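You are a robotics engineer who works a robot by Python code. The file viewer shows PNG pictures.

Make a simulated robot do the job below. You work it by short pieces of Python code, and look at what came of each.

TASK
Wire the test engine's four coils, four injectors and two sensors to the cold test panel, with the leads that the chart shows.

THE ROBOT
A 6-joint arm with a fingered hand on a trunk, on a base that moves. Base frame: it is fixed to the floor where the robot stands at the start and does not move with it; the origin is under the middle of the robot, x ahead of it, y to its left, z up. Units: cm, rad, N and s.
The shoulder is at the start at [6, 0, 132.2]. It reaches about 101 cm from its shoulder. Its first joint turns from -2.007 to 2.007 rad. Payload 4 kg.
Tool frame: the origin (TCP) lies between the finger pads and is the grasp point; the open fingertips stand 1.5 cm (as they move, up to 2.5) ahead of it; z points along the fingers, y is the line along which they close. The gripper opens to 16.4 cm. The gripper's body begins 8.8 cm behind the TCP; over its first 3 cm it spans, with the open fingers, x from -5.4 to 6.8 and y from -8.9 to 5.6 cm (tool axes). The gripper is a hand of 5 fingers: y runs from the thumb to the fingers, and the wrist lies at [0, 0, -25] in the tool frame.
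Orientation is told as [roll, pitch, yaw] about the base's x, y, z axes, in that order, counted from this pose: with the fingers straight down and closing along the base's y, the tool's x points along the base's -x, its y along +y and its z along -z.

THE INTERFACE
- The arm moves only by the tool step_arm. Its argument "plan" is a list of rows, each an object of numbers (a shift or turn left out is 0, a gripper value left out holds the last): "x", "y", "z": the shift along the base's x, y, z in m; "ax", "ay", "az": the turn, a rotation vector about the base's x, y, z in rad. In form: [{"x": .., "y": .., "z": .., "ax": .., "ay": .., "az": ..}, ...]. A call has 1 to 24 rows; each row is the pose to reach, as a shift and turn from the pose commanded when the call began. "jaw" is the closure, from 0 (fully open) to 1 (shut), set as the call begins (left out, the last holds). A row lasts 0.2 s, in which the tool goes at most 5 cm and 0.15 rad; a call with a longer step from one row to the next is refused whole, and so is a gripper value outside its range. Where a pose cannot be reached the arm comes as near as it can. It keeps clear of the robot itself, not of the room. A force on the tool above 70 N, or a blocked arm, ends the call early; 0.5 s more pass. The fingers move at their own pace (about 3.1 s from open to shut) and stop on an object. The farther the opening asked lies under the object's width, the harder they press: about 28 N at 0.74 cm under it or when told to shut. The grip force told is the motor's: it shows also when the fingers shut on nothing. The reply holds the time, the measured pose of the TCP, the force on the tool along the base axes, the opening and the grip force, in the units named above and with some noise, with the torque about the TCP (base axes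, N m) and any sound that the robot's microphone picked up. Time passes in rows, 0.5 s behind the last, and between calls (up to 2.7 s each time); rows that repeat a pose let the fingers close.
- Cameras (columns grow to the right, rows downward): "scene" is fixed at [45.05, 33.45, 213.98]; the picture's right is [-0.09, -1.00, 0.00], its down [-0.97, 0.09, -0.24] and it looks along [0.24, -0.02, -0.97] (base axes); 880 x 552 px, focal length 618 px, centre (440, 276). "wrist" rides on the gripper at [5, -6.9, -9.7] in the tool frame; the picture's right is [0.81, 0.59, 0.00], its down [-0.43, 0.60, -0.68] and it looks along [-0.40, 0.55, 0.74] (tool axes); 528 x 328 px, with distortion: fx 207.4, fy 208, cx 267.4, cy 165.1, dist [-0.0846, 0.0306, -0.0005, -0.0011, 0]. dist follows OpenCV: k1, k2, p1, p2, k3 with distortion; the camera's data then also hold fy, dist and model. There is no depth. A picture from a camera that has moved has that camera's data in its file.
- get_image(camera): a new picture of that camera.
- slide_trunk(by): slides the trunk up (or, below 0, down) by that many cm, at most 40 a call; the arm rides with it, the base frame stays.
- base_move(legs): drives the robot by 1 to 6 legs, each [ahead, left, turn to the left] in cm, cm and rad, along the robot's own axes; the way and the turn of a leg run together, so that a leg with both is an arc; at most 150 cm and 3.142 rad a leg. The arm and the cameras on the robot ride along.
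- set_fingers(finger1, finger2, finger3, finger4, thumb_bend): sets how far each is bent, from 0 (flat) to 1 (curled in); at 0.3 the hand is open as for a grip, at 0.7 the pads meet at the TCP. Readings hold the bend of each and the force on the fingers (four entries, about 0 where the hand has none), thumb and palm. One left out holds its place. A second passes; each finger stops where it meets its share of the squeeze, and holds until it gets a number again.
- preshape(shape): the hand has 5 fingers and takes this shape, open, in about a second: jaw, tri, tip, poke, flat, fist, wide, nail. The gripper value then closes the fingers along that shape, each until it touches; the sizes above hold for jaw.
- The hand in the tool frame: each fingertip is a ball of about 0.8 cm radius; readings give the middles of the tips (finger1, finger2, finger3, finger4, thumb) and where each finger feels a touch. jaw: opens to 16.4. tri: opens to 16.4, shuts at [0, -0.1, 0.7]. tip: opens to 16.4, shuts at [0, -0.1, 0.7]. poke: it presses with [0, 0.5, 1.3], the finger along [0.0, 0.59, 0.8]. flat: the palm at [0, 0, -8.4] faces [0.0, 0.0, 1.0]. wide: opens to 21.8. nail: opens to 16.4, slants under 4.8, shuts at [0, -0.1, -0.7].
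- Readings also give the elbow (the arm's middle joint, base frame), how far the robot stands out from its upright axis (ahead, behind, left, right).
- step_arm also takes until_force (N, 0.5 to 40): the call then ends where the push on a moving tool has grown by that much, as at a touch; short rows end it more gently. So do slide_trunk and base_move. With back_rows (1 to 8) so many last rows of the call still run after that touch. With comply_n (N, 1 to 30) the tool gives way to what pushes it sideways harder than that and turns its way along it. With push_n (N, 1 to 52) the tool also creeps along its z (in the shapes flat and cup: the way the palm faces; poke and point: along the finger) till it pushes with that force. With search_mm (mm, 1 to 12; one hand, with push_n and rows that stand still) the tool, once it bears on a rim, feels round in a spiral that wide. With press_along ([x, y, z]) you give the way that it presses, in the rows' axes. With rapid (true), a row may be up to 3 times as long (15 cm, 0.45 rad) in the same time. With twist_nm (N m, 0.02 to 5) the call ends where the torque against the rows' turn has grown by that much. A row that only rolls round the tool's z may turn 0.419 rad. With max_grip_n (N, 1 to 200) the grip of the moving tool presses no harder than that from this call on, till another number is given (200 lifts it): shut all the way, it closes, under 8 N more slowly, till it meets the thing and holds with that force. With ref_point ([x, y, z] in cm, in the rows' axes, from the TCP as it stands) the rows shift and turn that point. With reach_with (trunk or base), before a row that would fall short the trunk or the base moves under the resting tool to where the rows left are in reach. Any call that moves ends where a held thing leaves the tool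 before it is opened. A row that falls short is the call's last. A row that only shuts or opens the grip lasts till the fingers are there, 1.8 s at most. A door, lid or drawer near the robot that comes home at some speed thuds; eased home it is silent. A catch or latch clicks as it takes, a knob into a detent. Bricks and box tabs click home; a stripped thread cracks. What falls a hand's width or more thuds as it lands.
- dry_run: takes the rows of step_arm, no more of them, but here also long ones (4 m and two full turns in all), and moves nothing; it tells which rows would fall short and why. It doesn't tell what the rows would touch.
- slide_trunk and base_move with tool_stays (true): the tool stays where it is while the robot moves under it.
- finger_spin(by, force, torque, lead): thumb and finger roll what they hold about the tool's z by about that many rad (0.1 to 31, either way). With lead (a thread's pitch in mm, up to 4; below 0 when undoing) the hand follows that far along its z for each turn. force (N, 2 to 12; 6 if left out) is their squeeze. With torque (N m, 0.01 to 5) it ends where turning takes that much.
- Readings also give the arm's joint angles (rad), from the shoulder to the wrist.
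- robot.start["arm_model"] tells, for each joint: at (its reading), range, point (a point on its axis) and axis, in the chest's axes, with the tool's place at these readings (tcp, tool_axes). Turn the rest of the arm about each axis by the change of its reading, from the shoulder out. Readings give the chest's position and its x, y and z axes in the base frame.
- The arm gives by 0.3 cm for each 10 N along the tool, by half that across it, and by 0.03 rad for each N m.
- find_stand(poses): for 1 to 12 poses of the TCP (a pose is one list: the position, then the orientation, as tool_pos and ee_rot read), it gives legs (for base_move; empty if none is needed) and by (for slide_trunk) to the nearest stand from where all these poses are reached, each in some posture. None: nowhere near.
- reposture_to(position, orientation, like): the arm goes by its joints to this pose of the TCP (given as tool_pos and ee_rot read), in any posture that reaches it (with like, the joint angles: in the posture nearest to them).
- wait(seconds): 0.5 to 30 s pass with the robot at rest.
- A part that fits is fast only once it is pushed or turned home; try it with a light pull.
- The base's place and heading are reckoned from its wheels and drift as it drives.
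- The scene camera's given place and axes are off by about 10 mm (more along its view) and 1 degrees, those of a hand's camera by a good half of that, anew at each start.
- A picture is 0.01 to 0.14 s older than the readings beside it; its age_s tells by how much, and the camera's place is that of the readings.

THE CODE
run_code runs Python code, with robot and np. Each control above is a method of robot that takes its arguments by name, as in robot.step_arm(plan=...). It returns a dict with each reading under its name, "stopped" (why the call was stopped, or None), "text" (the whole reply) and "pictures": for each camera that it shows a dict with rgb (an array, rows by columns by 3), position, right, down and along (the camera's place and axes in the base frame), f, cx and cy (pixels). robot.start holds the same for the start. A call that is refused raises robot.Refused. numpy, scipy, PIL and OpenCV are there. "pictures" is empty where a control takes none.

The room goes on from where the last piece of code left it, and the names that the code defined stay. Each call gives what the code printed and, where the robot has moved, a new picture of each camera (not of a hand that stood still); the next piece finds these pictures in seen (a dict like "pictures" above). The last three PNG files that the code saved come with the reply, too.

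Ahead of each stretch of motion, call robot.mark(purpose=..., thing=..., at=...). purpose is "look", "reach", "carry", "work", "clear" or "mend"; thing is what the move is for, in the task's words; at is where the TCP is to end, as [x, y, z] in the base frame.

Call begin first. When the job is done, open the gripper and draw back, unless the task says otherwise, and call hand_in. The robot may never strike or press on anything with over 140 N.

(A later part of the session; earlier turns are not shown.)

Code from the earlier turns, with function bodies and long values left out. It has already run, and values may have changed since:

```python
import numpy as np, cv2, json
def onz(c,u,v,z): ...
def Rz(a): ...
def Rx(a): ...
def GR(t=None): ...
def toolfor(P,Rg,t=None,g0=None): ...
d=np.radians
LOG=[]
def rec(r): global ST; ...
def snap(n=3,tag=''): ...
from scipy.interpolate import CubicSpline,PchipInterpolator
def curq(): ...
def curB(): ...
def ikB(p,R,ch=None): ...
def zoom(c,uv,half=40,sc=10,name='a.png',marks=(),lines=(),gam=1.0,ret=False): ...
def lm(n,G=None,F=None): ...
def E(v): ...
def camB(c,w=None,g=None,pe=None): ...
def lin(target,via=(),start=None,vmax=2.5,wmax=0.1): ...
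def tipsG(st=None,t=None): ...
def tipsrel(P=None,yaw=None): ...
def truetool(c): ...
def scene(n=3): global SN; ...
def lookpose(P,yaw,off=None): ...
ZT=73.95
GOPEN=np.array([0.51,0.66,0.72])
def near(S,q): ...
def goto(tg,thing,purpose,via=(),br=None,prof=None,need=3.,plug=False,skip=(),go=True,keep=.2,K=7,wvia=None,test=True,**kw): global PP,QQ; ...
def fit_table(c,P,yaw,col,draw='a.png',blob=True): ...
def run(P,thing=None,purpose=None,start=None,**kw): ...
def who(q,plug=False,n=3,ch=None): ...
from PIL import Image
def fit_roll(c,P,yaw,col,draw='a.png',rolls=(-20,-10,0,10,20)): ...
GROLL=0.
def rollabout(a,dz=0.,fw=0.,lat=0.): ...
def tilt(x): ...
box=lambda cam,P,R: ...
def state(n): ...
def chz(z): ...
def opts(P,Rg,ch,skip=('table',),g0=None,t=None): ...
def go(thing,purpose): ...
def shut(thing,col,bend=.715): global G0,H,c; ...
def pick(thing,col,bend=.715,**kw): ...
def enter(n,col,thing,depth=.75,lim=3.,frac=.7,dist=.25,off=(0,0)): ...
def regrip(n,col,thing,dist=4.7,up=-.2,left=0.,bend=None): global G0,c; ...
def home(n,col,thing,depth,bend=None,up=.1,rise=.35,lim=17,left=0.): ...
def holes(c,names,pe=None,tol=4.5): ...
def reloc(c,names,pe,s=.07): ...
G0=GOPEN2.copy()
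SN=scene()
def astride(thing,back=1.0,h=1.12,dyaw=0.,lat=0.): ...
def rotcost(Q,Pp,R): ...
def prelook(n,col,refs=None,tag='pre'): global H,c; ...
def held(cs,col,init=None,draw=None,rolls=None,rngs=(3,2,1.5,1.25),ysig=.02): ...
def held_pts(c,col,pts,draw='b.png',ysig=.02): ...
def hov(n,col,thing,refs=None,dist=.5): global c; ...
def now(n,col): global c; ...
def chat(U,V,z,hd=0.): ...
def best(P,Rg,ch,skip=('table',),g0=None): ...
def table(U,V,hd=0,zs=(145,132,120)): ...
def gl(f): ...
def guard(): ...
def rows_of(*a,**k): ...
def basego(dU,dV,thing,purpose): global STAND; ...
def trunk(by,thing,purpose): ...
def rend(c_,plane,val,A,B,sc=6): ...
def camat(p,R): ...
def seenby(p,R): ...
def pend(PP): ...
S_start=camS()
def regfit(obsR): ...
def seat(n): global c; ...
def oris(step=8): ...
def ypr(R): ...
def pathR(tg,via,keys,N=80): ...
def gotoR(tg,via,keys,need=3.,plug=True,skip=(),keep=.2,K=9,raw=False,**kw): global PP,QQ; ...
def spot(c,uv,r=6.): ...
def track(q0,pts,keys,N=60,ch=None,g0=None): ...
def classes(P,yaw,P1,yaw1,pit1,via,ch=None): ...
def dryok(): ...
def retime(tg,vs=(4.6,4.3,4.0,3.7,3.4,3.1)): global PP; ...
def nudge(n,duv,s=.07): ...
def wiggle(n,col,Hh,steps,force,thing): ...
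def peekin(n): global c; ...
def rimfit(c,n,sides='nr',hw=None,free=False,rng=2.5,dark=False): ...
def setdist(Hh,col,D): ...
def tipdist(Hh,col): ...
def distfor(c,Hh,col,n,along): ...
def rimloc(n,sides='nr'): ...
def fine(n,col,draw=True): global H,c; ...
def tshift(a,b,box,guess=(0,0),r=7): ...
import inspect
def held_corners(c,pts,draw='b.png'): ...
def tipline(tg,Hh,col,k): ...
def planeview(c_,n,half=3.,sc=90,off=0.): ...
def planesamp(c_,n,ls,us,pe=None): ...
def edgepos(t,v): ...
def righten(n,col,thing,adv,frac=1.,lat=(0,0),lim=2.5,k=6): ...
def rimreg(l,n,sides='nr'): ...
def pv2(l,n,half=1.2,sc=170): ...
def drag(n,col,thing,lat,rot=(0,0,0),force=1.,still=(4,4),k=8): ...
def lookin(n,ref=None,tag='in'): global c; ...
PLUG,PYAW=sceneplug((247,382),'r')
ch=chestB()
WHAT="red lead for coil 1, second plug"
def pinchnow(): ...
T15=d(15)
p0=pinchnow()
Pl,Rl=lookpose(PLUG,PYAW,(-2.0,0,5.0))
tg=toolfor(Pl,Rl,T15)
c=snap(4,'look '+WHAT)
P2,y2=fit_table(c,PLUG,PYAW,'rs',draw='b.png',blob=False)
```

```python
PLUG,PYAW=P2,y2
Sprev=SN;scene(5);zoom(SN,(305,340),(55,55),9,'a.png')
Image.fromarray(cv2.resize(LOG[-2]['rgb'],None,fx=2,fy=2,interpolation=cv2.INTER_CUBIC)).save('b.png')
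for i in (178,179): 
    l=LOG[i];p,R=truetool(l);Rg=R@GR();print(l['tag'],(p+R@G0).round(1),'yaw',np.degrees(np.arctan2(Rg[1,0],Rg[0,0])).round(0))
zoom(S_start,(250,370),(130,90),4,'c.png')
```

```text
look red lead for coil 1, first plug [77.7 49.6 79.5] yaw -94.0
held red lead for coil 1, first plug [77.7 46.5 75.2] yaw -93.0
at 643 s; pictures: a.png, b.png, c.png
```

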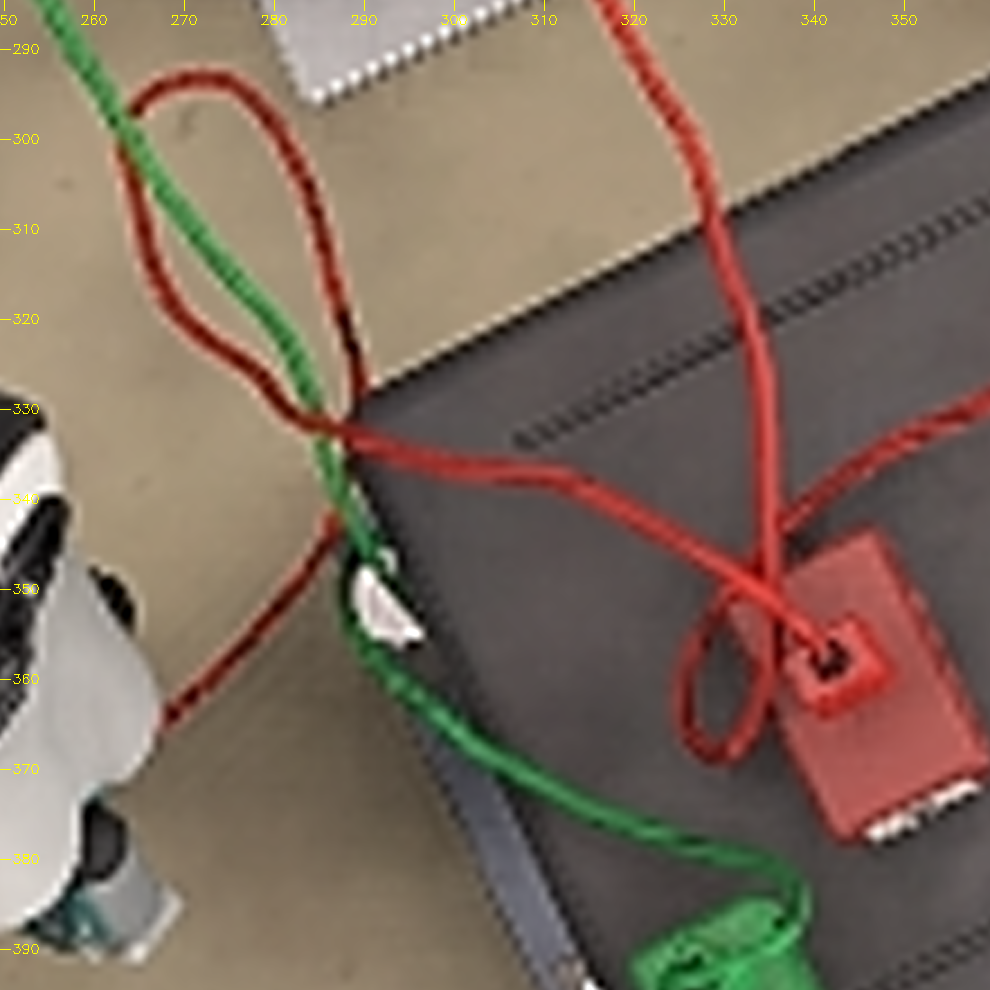

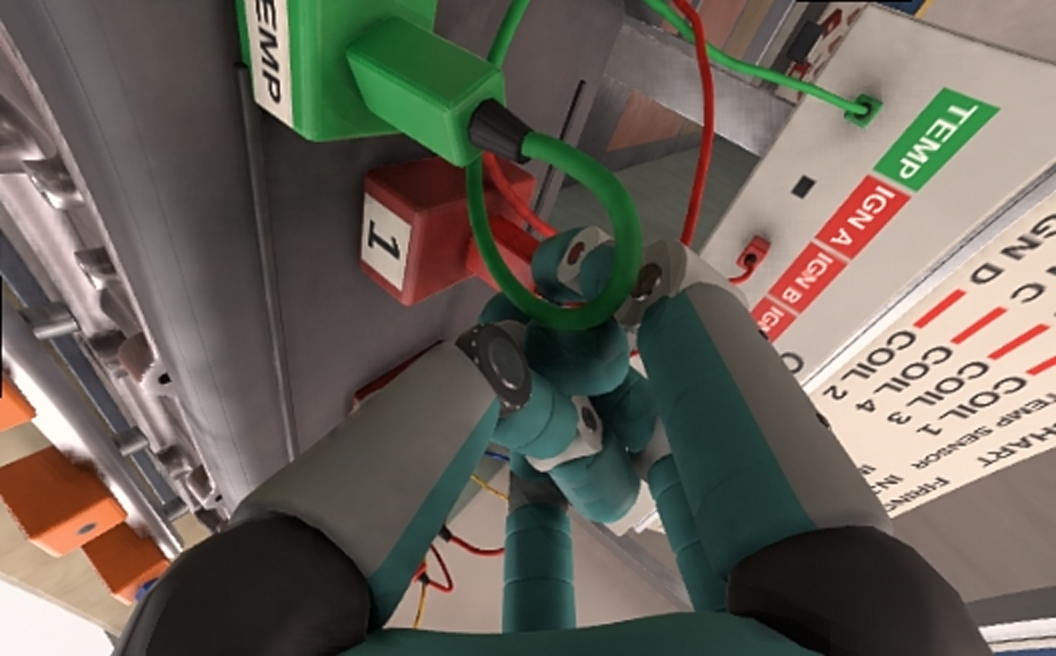

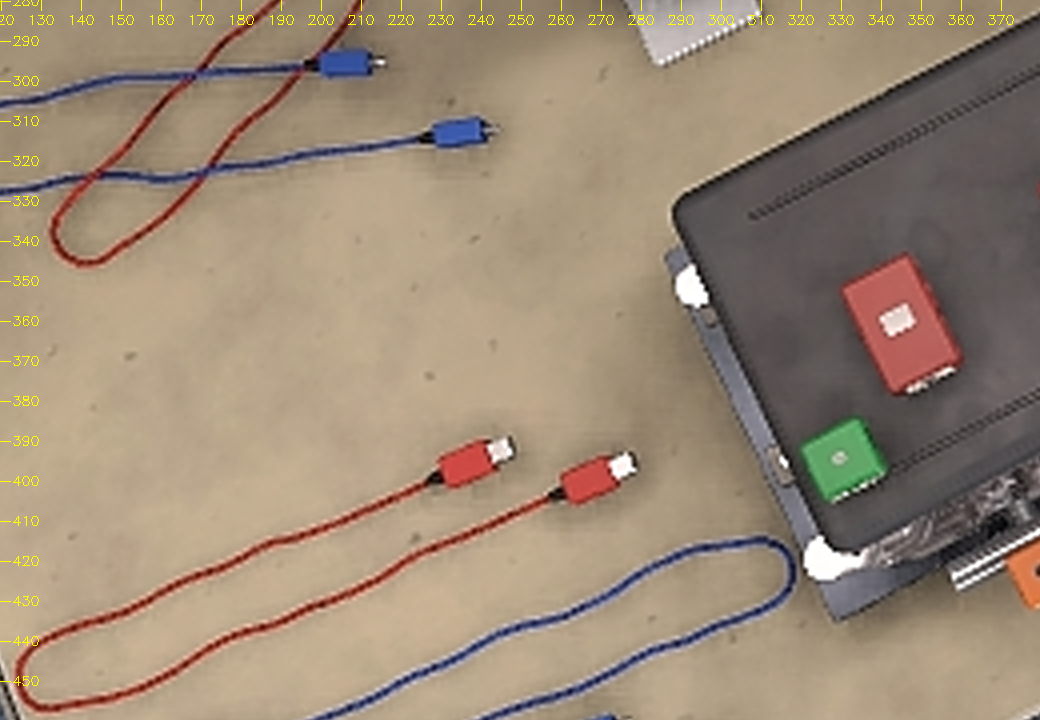

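```python
def transport(pts,n0):
    pts=np.array(pts,float);L=np.r_[0,np.cumsum(np.linalg.norm(np.diff(pts,axis=0),axis=1))];X=PchipInterpolator(L,pts)(np.linspace(0,L[-1],300));T=np.diff(X,axis=0);T/=np.linalg.norm(T,axis=1)[:,None]
    n=np.array(n0,float);n-=T[0]*(n@T[0]);n/=np.linalg.norm(n)
    for a,b in zip(T,T[1:]):
        ax=np.cross(a,b);s=np.linalg.norm(ax)
        if s>1e-9: n=E(ax/s*np.arctan2(s,a@b))@n
    return n,T[-1],L[-1]
tr=[(342,358,101.5),(338,353,103),(330,348.5,103.5),(320,341.5,102.5),(311,337,101),(298,336,98),(285,332,94.5),(279,327,88),(270,322,81),(265,312,76),(263,302,74.4),(266,295,74.2),(273,293,74.2),(281,297,74.2),(285,308,74.2),(289,325,74.2),(290,335,74.2),(287,343,74.2),(278,354,74.2),(268,364,74.4),(258,374,74.7)]
pts=[lm('c1')+[0,0,2],lm('c1')+[0,0,4]]+[onz(SN,u,v,z) for u,v,z in tr[1:]]+[PLUG-Rz(PYAW)@[2,0,0],PLUG]
print(np.round(pts,1).tolist())
n,T,L=transport(pts,[-1,0,0]);Rg=Rz(PYAW);v=Rg.T@n;print('length',round(L,1),'relaxed roll',np.degrees(np.arctan2(-v[1],v[2])).round(0))
```

```text
[[74.2, 24.1, 98.4], [74.2, 24.1, 100.4], [74.7, 24.0, 103.0], [76.0, 24.9, 103.5], [78.2, 26.1, 102.5], [80.1, 27.4, 101.0], [82.1, 29.9, 98.0], [84.8, 32.3, 94.5], [88.0, 34.0, 88.0], [91.8, 36.4, 81.0], [95.8, 37.4, 76.0], [98.7, 37.1, 74.4], [99.9, 35.8, 74.2], [99.6, 34.1, 74.2], [97.8, 32.9, 74.2], [95.0, 33.1, 74.2], [90.9, 34.0, 74.2], [88.7, 34.7, 74.2], [87.3, 36.1, 74.2], [86.0, 39.0, 74.2], [84.9, 41.9, 74.4], [83.8, 44.8, 74.7], [83.7, 45.2, 75.0], [83.5, 47.2, 75.0]]
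length 75.6 relaxed roll -57.0
at 643 s; pictures: none, as the robot has not moved
```

```python
s0=np.array([onz(S_start,u,v,74.3) for u,v in [(236,396),(186,416),(150,431),(129,439),(124,447),(128,455),(136,457),(160,449),(180,438),(210,427),(268,400)]]);print(np.linalg.norm(np.diff(s0,axis=0),axis=1).sum())
for zs in ([94.5,90,85,80,77.5,76.5,76,75.5,75,74.5,74.3,74.2],[95,91,87,83,81,80,79.5,79,78,76,75,74.5],[95,92,89,86,84,83,82,81,80,77,75.5,74.5]):
    t2=[list(t) for t in tr]
    for k,z in enumerate(zs): t2[6+k][2]=z
    pts=[lm('c1')+[0,0,2],lm('c1')+[0,0,4]]+[onz(SN,u,v,z) for u,v,z in t2[1:]]+[PLUG-Rz(PYAW)@[2,0,0],PLUG]
    n,T,L=transport(pts,[-1,0,0]);v=Rg.T@n;print('length',round(L,1),'relaxed roll',np.degrees(np.arctan2(-v[1],v[2])).round(0))
```

```text
61.771030514661064
length 72.1 relaxed roll -115.0
length 68.7 relaxed roll -131.0
length 66.5 relaxed roll -165.0
at 643 s; pictures: none, as the robot has not moved
```

```python
def grasp_t(P,yaw,back,h,t):
    mid,Tg=tipsG(t=t);roll=-0.5*np.arctan2(Tg[2,2]-Tg[0,2],Tg[2,1]-Tg[0,1])
    return toolfor(np.array([P[0],P[1],ZT+h])-back*Rz(yaw)[:,0],Rz(yaw)@Rx(roll),t,g0=mid)
tg=grasp_t(PLUG,PYAW,.4,1.3,T15)
r=run(lin(tg,via=[tg[0]+Rz(PYAW)@[-.3,0,1.5]],vmax=1.8),WHAT,"reach");q=tipsrel();print(ST['finger forces'])
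if max(ST['finger forces'][:4])<.35 and abs(q[:,1].mean())<.35 and 1.05<q[:,2].mean()<1.55:
    r=rec(robot.set_fingers(finger1=.70,finger3=.70));print(r['bend'],r['finger forces']);tipsrel()
c=snap(3,'held side');zoom(c,(262,134),(44,32),11,'a.png',gam=.7)
```

```text
tips f1,f3 (fwd,left,above table) [[-0.34, -2.11, 1.22], [-0.37, 2.48, 1.24]]
[0.0, 0.0, 0.1, 0.0, 0.0, 0.1]
[0.66, 0.81, 0.65, 0.9, 1.0] [7.3, 0.1, 6.8, 0.0, 0.1, 0.0]
tips f1,f3 (fwd,left,above table) [[-0.1, -0.98, 1.14], [-0.06, 1.58, 1.14]]
at 645 s; pictures: scene, wrist, a.png
```

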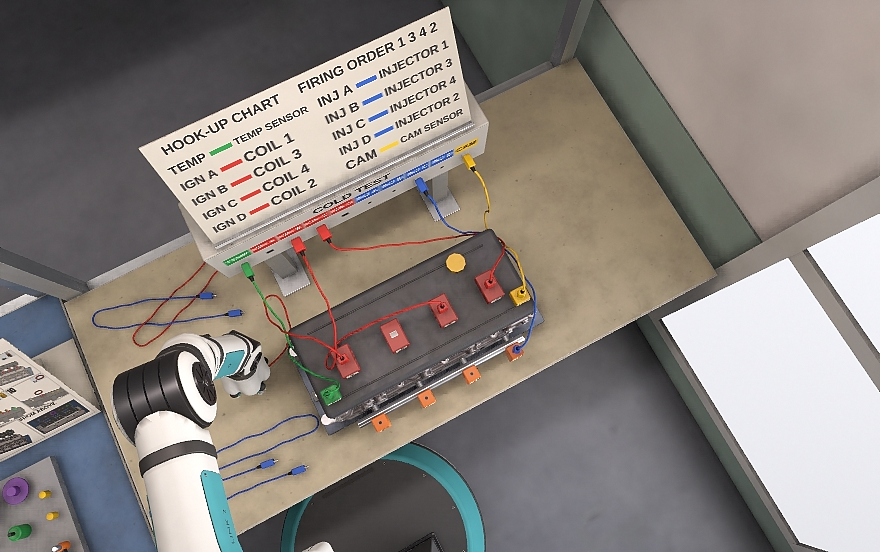

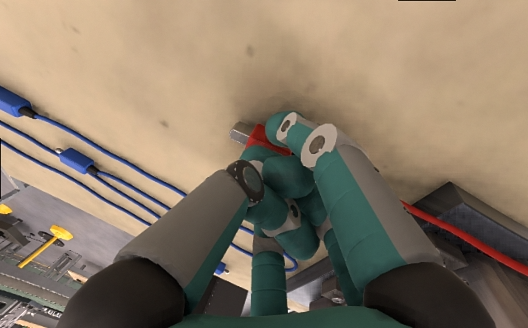

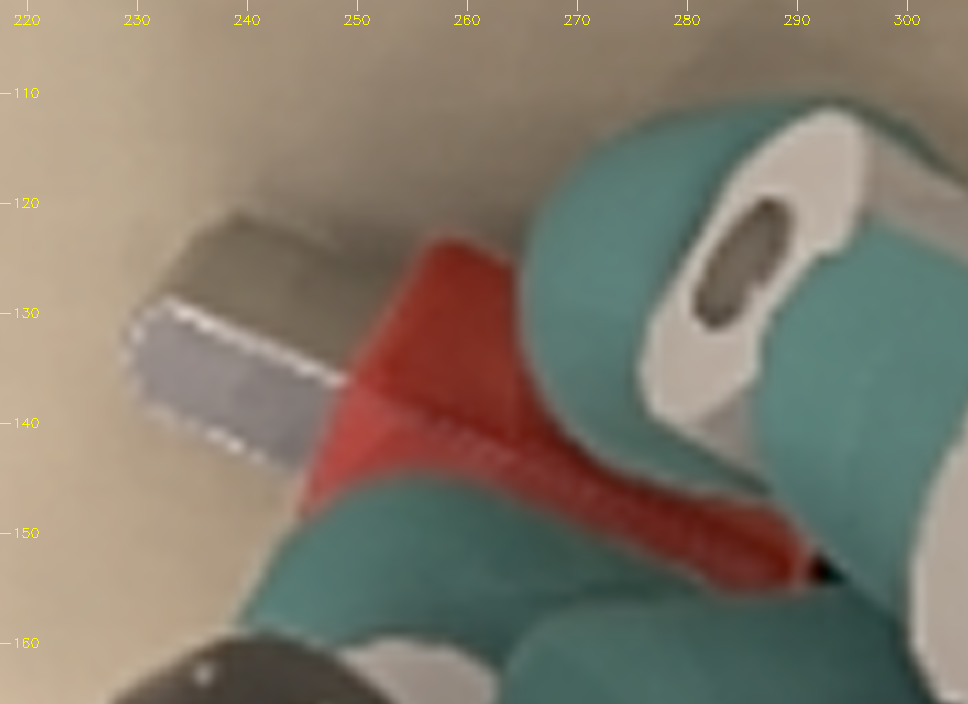

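```python
p0,R0=curB();mid=np.array(tipsG()[0]);m0=p0+R0@mid;dy=d(55)-PYAW
R1=Rz(dy)@R0;m1=np.array([85.,52.,m0[2]+.06]);P=[]
for u,hh in zip([0,.08,.25,.47,.69,.87,.97,1,1],[.5,1.,1.2,1.2,1.2,1.,.6,.25,0]):
    R=Rz(dy*u)@R0;m=m0+(m1-m0)*u+[-.7*np.sin(np.pi*u),0,hh];P.append((m-R@mid,R))
r=run(P,WHAT,"carry");PLUG=np.array([m1[0],m1[1],PLUG[2]])+Rz(d(55))@[.08,0,0];PYAW=d(55);tipsrel();print(ST['finger forces'],ST['wrist_force'])
c=snap(3,'set side');zoom(c,(262,134),(44,32),11,'a.png',gam=.7)
```

```text
Traceback (most recent call last):
  File "code434", line 5, in <module>
    r=run(P,WHAT,"carry");PLUG=np.array([m1[0],m1[1],PLUG[2]])+Rz(d(55))@[.08,0,0];PYAW=d(55);tipsrel();print(ST['finger forces'],ST['wrist_force'])
  File "code164", line 6, in run
    r=rec(robot.step_arm(plan=rows_of(seg,start),**kw));start=seg[-1]
          ~~~~~~~~~~~~~~^^^^^^^^^^^^^^^^^^^^^^^^^^^^^^
Refused: row 4 steps farther than a row can; nothing moved
at 645 s; pictures: scene, wrist
```

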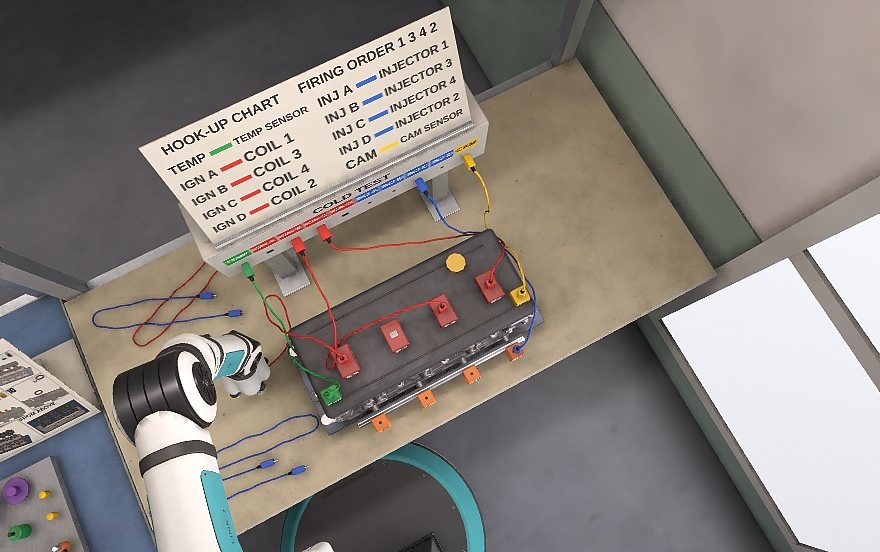

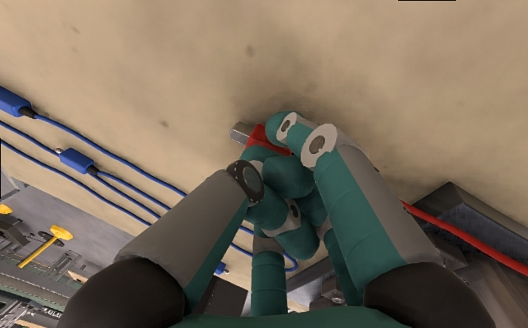

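```python
P=[]
for u,hh in zip([0,.06,.17,.31,.46,.61,.76,.88,.96,1,1],[.5,1.,1.2,1.2,1.2,1.2,1.2,1.,.6,.25,0]):
    R=Rz(dy*u)@R0;m=m0+(m1-m0)*u+[-.7*np.sin(np.pi*u),0,hh];P.append((m-R@mid,R))
q=curq()
for p_ in P: q=near(ikB(*p_),q);print(q.round(2),end=' ')
t=robot.dry_run(plan=rows_of(P,curB()))['text'].split('\n')[0];print(t)
if t.startswith('every'):
    r=run(P,WHAT,"carry");PLUG=np.array([m1[0],m1[1],PLUG[2]])+Rz(d(55))@[.08,0,0];PYAW=d(55);tipsrel();print(ST['finger forces'],ST['wrist_force'])
    c=snap(3,'set side');zoom(c,(262,134),(44,32),11,'a.png',gam=.7)
```

```text
[0.1  1.61 1.35 0.84 0.35 1.18] [0.09 1.59 1.38 0.9  0.33 1.17] [0.08 1.58 1.41 1.   0.31 1.16] [0.07 1.57 1.43 1.14 0.29 1.14] [0.05 1.57 1.45 1.29 0.27 1.11] [0.03 1.57 1.46 1.44 0.25 1.08] [0.   1.57 1.47 1.59 0.24 1.07] [-0.01  1.57  1.46  1.7   0.22  1.06] [-0.03  1.58  1.45  1.77  0.22  1.06] [-0.03  1.59  1.44  1.81  0.21  1.06] [-0.03  1.6   1.43  1.8   0.21  1.07] every row is in reach
tips f1,f3 (fwd,left,above table) [[0.17, -1.33, 1.25], [0.18, 1.25, 1.07]]
[4.7, 0.1, 4.6, 0.1, 0.1, 0.0] [1.2, -1.9, 2.0]
at 649 s; pictures: scene, wrist, a.png
```

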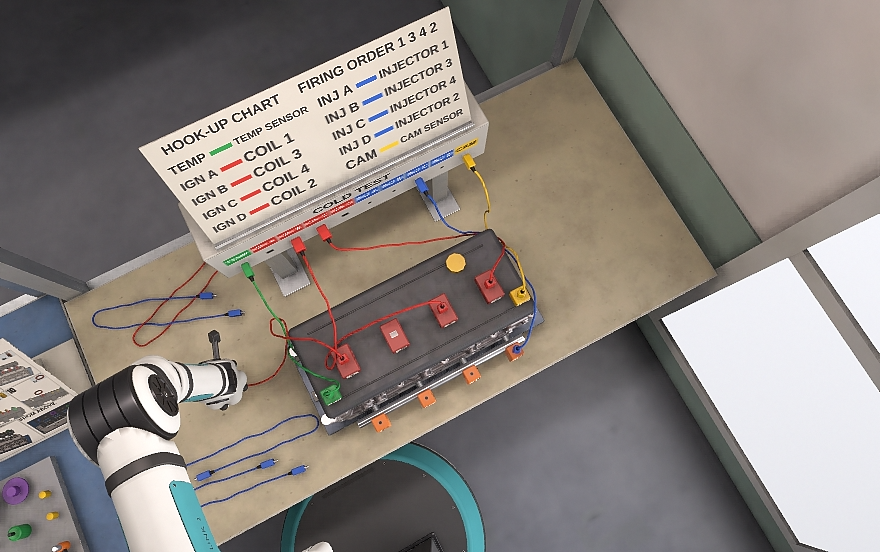

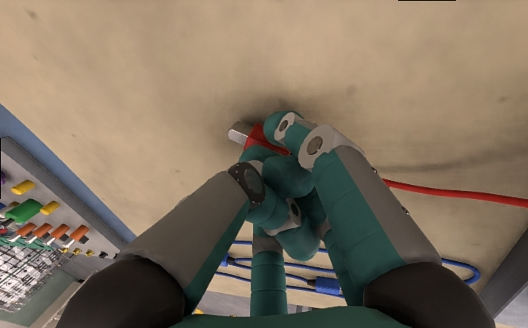

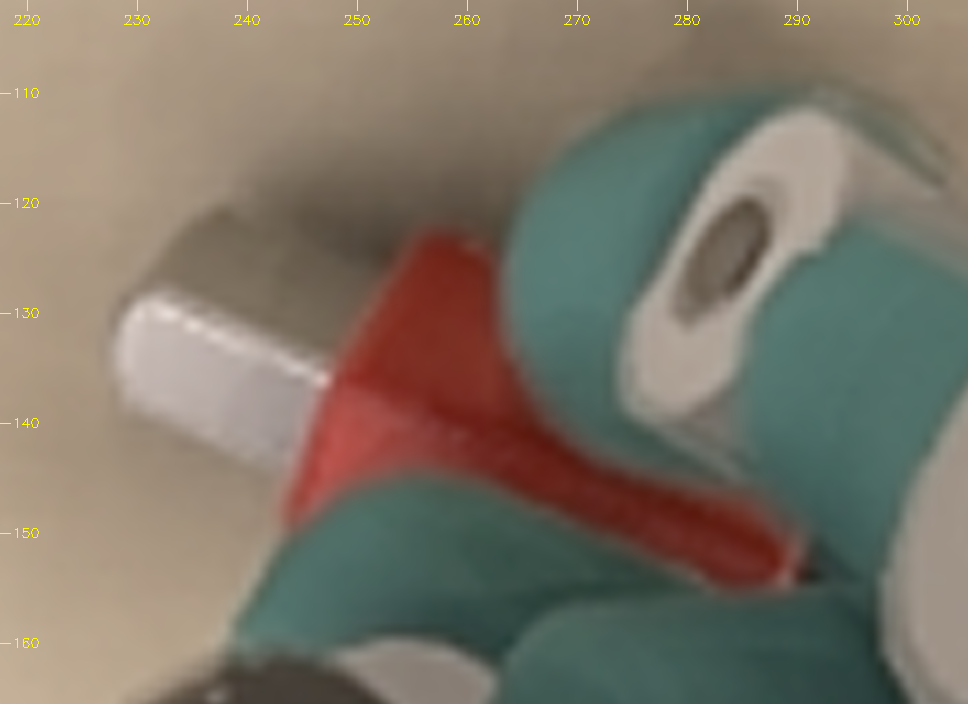

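```python
robot.mark(purpose="work",thing=WHAT,at=[float(v) for v in ST['tool_pos']])
r=rec(robot.set_fingers(finger3=.62));print(r['bend'],r['finger forces']);q=tipsrel()
p0,R0=curB();Rg=Rz(PYAW)
P=[(p0+Rg@[0,l,z],R0) for l,z in [(.08,.3),(.38,.65),(.89,1.05),(1.49,1.3),(2.1,1.38)]]
r=run(P,WHAT,"work");print(r['finger forces'],[l for l in r['text'].split('\n') if 'heard' in l])
c=snap(3,'tipped');zoom(c,(262,124),(44,32),11,'a.png',gam=.7)
```

```text
[0.66, 0.81, 0.62, 0.9, 1.0] [0.0, 0.0, 5.3, 0.0, 0.0, 0.0]
tips f1,f3 (fwd,left,above table) [[0.32, -1.16, 1.12], [-0.14, 2.06, 1.09]]
[0.0, 0.0, 0.1, 0.0, 0.1, 0.1] []
at 652 s; pictures: scene, wrist, a.png
```

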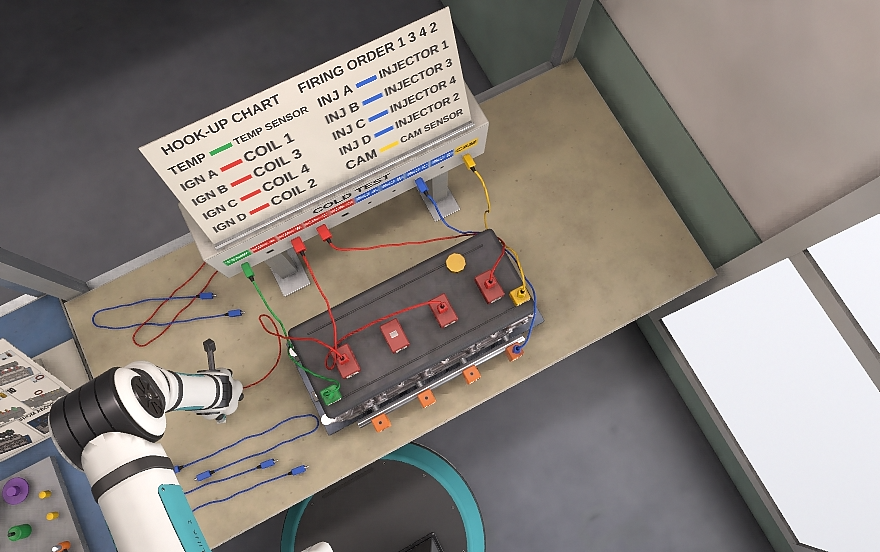

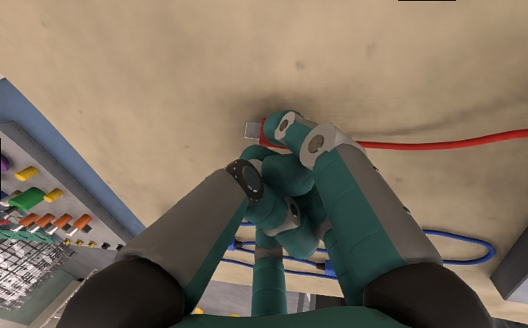

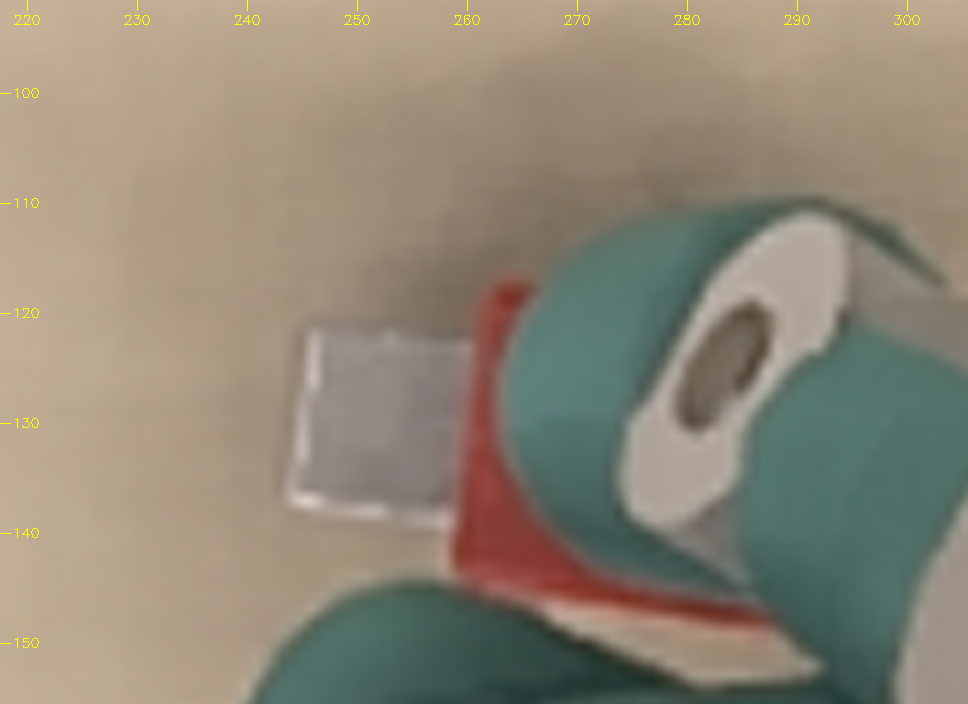

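```python
cam=camB(c);a=onz(cam,245.3,129.5,ZT+1.1);b=onz(cam,259.7,131,ZT+1.1);yw=np.arctan2(*(a-b)[1::-1]);P_=b-Rz(yw)@[1.385,0,0];print(a.round(2),b.round(2),np.degrees(yw).round(0),cam['position'].round(1))
P_,y_,ro=fit_roll(c,P_,yw,'r',draw='a.png',rolls=(0,15,30,45));tipsrel(P_,y_)
v=Rz(y_).T@(cam['position']-P_);print('camera at',v.round(1),np.degrees(np.arctan2(-v[1],v[2])).round(0))
```

```text
[84.29 55.51 75.05] [84.   54.48 75.05] 74.0 [89.8 49.  87.5]
fit [83.57 53.02] yaw,roll [70.1 17.4] score 45
tips f1,f3 (fwd,left,above table) [[0.01, -1.0, 2.42], [0.47, 2.51, 2.55]]
camera at [-1.6 -7.2 12.5] 30.0
at 652 s; pictures: a.png
```

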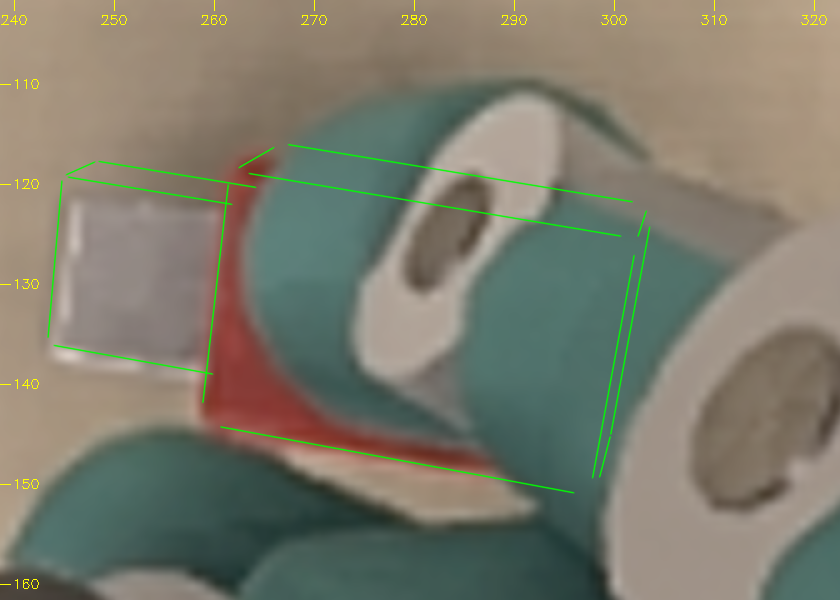

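```python
PLUG,PYAW=np.array([83.6,53.05,ZT+.7]),d(73)
r=rec(robot.set_fingers(finger1=.62));G0=GOPEN.copy();print(r['finger forces'])
Pg=np.array([PLUG[0],PLUG[1],ZT+1.12])-Rz(PYAW)@[1,0,0];print(opts(Pg,Rz(PYAW),ch));q=ikB(*toolfor(Pg,Rz(PYAW)),ch)[0];print(who(q,n=4))
tg=toolfor(*lookpose(PLUG,PYAW,(-1.9,0,2.8)));q=ikB(*tg,ch)[0];print(who(q,n=4))
P=lin(tg,vmax=2,wmax=.1);q=curq()
for p_ in P: q=near(ikB(*p_),q);print(q.round(2),end=' ')
```

```text
[0.0, 0.0, 0.1, 0.0, 0.0, 0.0]
[([0.18, 1.72, 1.34, 1.59, 0.64, 0.77], 0.77, 1.2), ([0.18, 1.72, 1.34, -1.55, -0.64, -2.38], 0.63, 1.2)]
[(0.1, 'table', 0), (1.1, 'engine', 26), (2.0, 'G', 26), (2.2, 'C1', 26)]
[(1.9, 'engine', 26), (2.1, 'C1', 26), (2.5, 'G', 26), (2.8, 'table', 0)]
[-0.05  1.56  1.53  2.04  0.26  0.81] [-0.    1.56  1.53  1.98  0.34  0.78] [0.05 1.57 1.53 1.91 0.41 0.76] [0.09 1.59 1.51 1.82 0.48 0.74] [0.14 1.6  1.49 1.74 0.54 0.73] [0.18 1.62 1.46 1.65 0.61 0.73] [0.2  1.63 1.45 1.6  0.64 0.73]
at 653 s; pictures: scene, wrist
```

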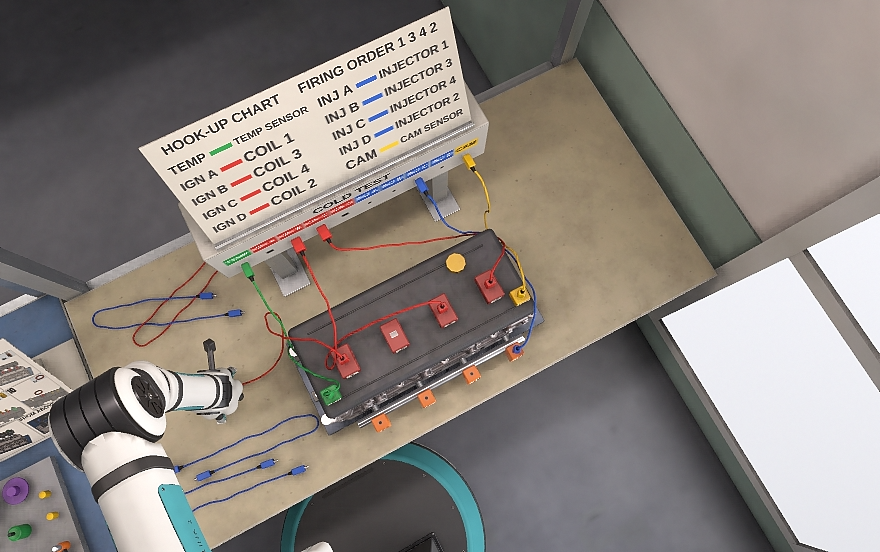

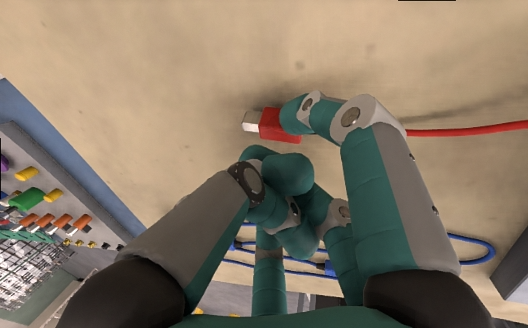

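```python
c=snap(4,'tipped 2');P_,y_,ro=fit_roll(c,PLUG,PYAW,'r',draw='a.png',rolls=(0,15,30));P3,y3,ro3=fit_roll(c,PLUG,PYAW,'rs',draw='b.png',rolls=(-15,0,15))
```

```text
fit [83.92 52.97] yaw,roll [ 71.  -23.7] score 37
fit [83.27 53.21] yaw,roll [61.5 24.3] score 34
at 653 s; pictures: a.png, b.png
```

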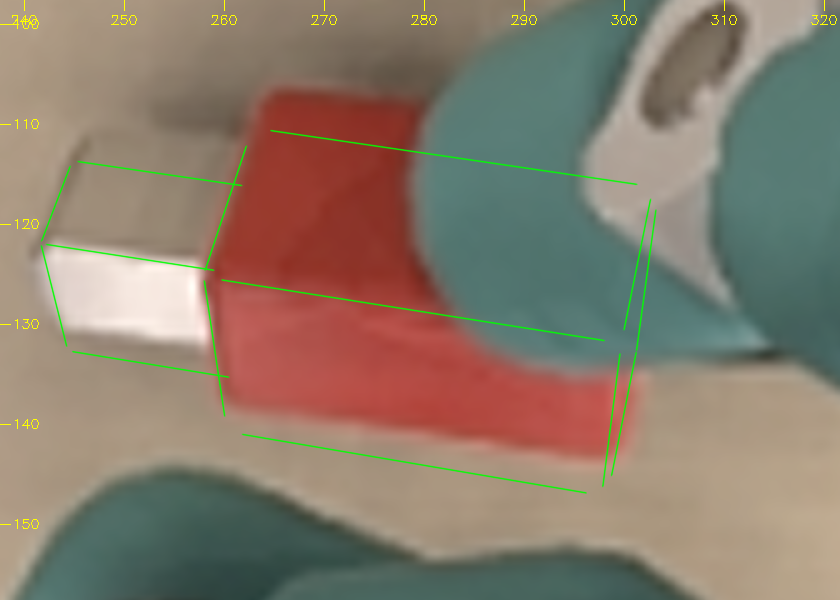

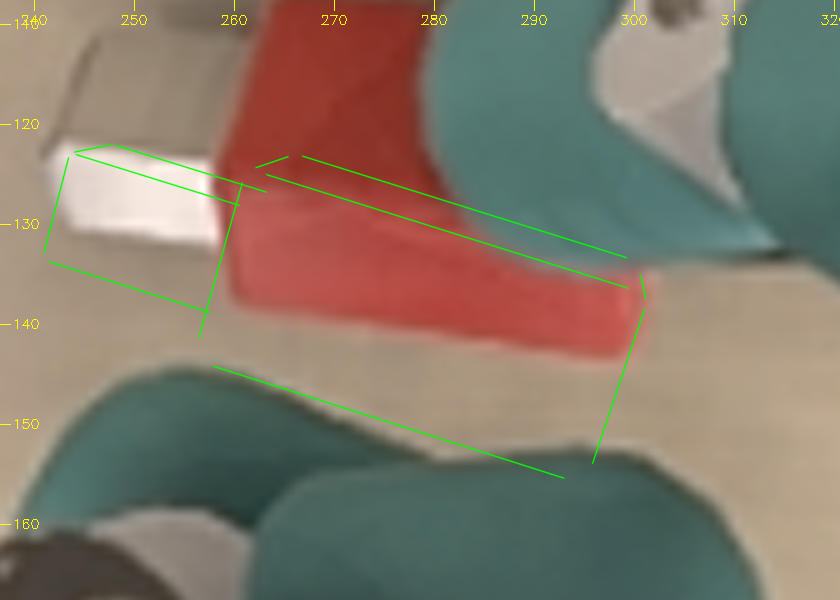

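```python
best=None
for l in (-.3,-.6,-.9):
    o=fit_roll(c,np.array([83.7,53.0,0])+Rz(d(74))@[0,l,0],d(74),'rs',draw='a.png' if l==-.6 else None,rolls=(-25,-15))
scene(4);zoom(SN,(290,352),(55,50),9,'b.png')
```

```text
fit [84.27 52.79] yaw,roll [ 72.3 -22.4] score 79
fit [84.27 52.79] yaw,roll [ 72.2 -20.8] score 79
fit [84.27 52.79] yaw,roll [ 72.2 -20.8] score 79
at 653 s; pictures: a.png, b.png
```

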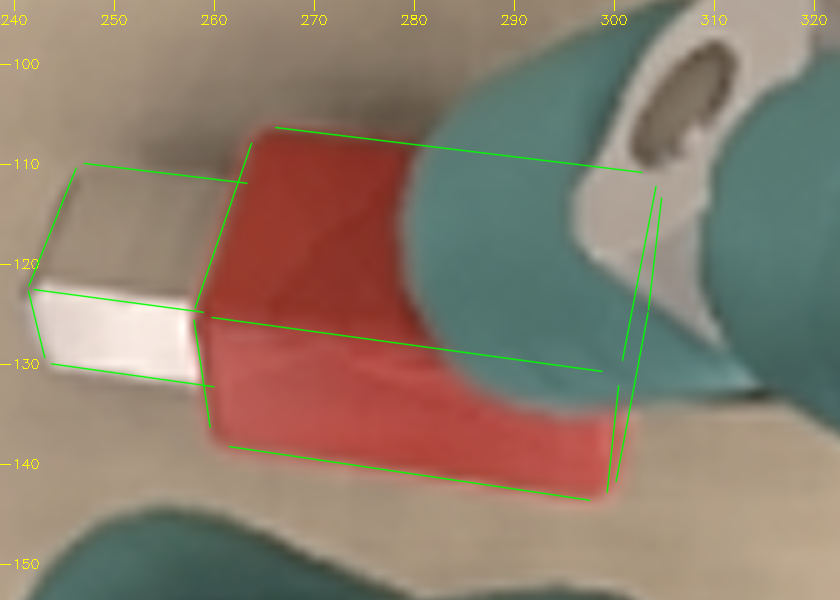

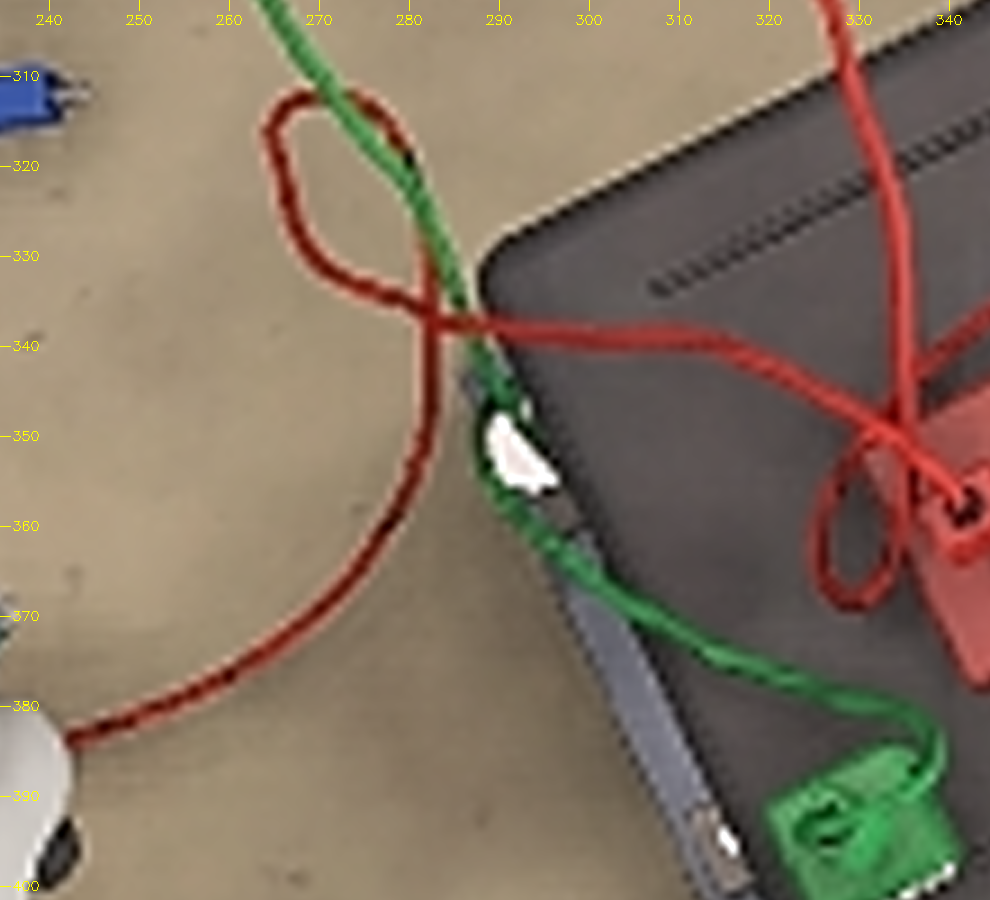

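```python
PLUG,PYAW=np.array([84.27,52.79,ZT+1.06]),d(72.2);tipsrel()
tg=grasp_t(PLUG+Rz(PYAW)@[0,.05,0],PYAW,.4,1.45,T15)
r=run(lin(tg,via=[tg[0]+[0,0,.9]],vmax=1.2,wmax=.1),WHAT,"mend");q=tipsrel();print(ST['finger forces'])
if max(ST['finger forces'][:4])<.35 and abs(q[:,1].mean())<.4 and 1.25<q[:,2].mean()<1.7:
    r=rec(robot.set_fingers(finger1=.695,finger3=.695));print(r['bend'],r['finger forces']);tipsrel()
c=snap(3,'held side');zoom(c,(262,134),(44,32),11,'a.png',gam=.7)
```

```text
tips f1,f3 (fwd,left,above table) [[-1.05, -1.37, 2.54], [0.58, 3.19, 2.55]]
tips f1,f3 (fwd,left,above table) [[-0.4, -1.99, 1.5], [-0.52, 2.54, 1.59]]
[0.0, 0.0, 0.0, 0.1, 0.0, 0.0]
[0.67, 0.81, 0.66, 0.9, 1.0] [7.2, 0.1, 7.9, 0.1, 0.0, 0.0]
tips f1,f3 (fwd,left,above table) [[-0.05, -1.0, 1.71], [-0.09, 1.47, 1.6]]
at 656 s; pictures: scene, wrist, a.png
```

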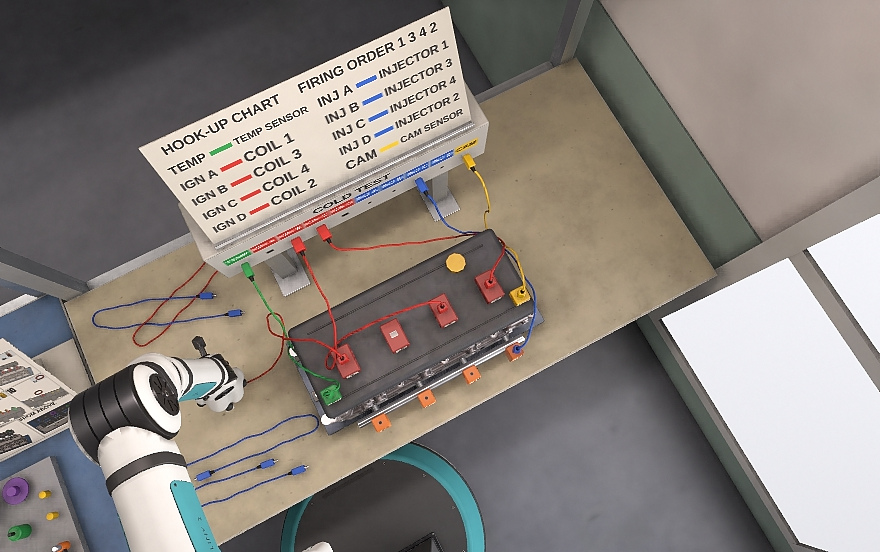

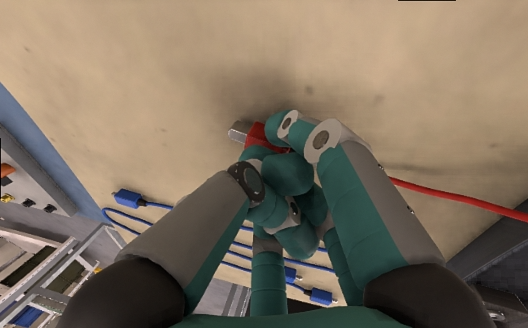

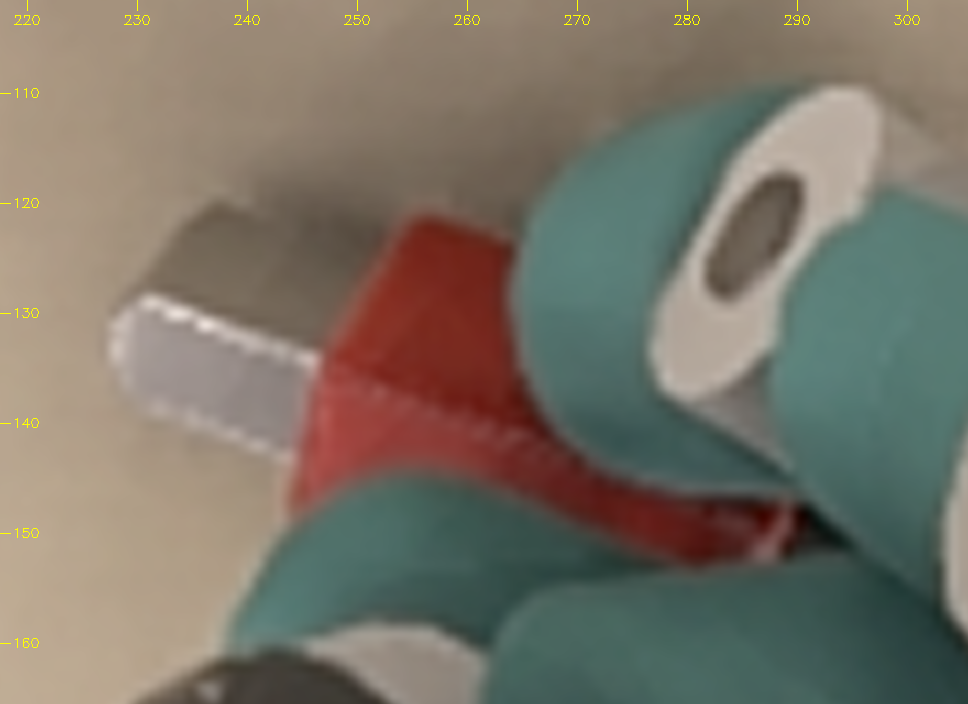

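```python
p0,R0=curB();Rg=Rz(PYAW)
P=[(p0+Rg@[f_,0,z],R0) for f_,z in [(.2,.35),(1.2,.5),(3,.5),(4.8,.45),(5.8,.2),(6,-.03)]]
r=run(P,WHAT,"mend");PLUG=PLUG+Rg@[6,.2,0];tipsrel();print(ST['finger forces'],ST['wrist_force'])
r=rec(robot.set_fingers(finger3=.62));print(r['bend'],r['finger forces']);q=tipsrel()
c=snap(3,'set side 2');zoom(c,(262,124),(44,32),11,'a.png',gam=.7)
```

```text
tips f1,f3 (fwd,left,above table) [[-0.03, -1.18, 1.61], [-0.06, 1.26, 1.33]]
[9.0, 0.0, 9.2, 0.0, 0.0, 0.0] [1.1, -1.6, 4.2]
[0.69, 0.81, 0.62, 0.9, 1.0] [0.1, 0.1, 0.1, 0.1, 0.0, 0.1]
tips f1,f3 (fwd,left,above table) [[0.03, -0.89, 1.46], [-0.24, 1.97, 1.0]]
at 659 s; pictures: scene, wrist, a.png
```

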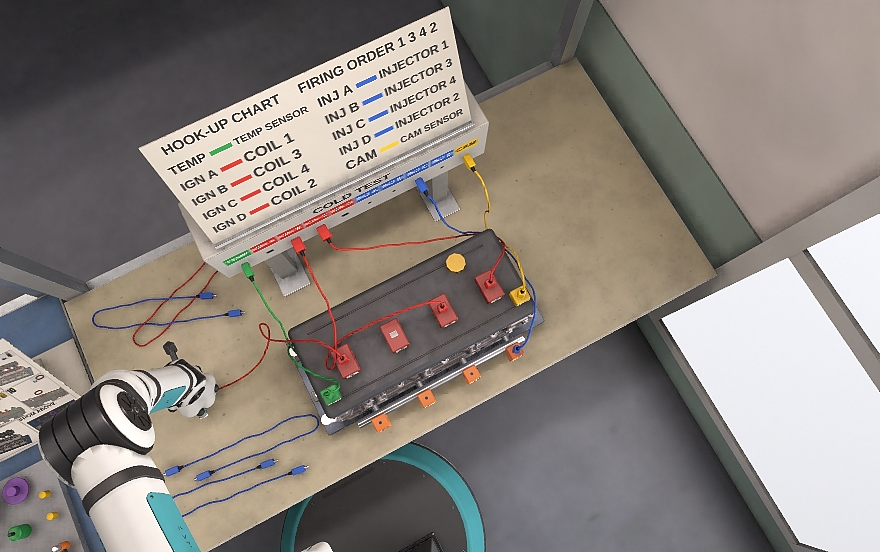

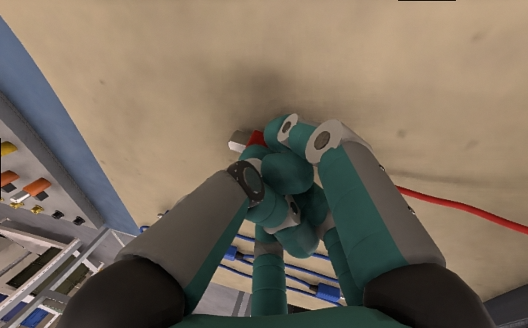

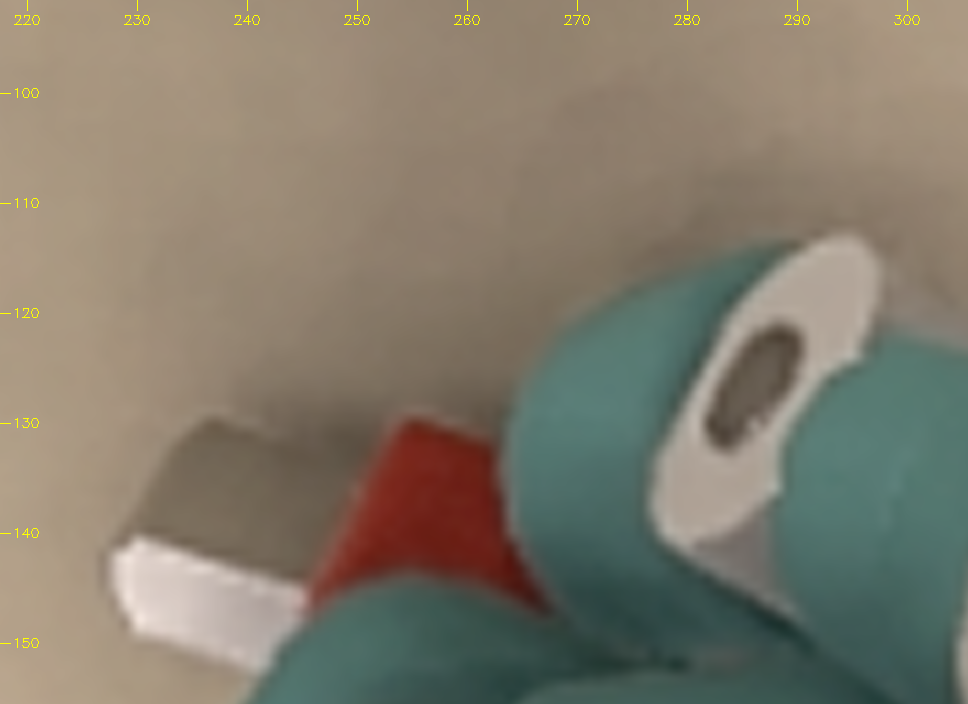

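```python
p0,R0=curB()
P=[(p0+Rg@[0,l,z],R0) for l,z in [(.35,.4),(.9,.7),(1.5,.85),(2.0,.85),(2.2,1.4),(2.0,2.4)]]
r=run(P,WHAT,"mend");print(r['finger forces'],[l for l in r['text'].split('\n') if 'heard' in l])
r=rec(robot.set_fingers(finger1=.62))
c=snap(4,'tipped 3');Pq=PLUG+Rg@[0,1.3,0]
a1=fit_roll(c,Pq,PYAW,'r',draw='a.png',rolls=(0,15,30));a2=fit_roll(c,PLUG+Rg@[0,.3,0],PYAW,'rs',draw='b.png',rolls=(-30,-15,0))
```

```text
[0.0, 0.0, 0.1, 0.1, 0.1, 0.0] []
fit [84.53 58.84] yaw,roll [70.6 11.8] score 22
fit [85.61 58.7 ] yaw,roll [76.2  5.4] score 16
at 661 s; pictures: scene, wrist, a.png, b.png
```

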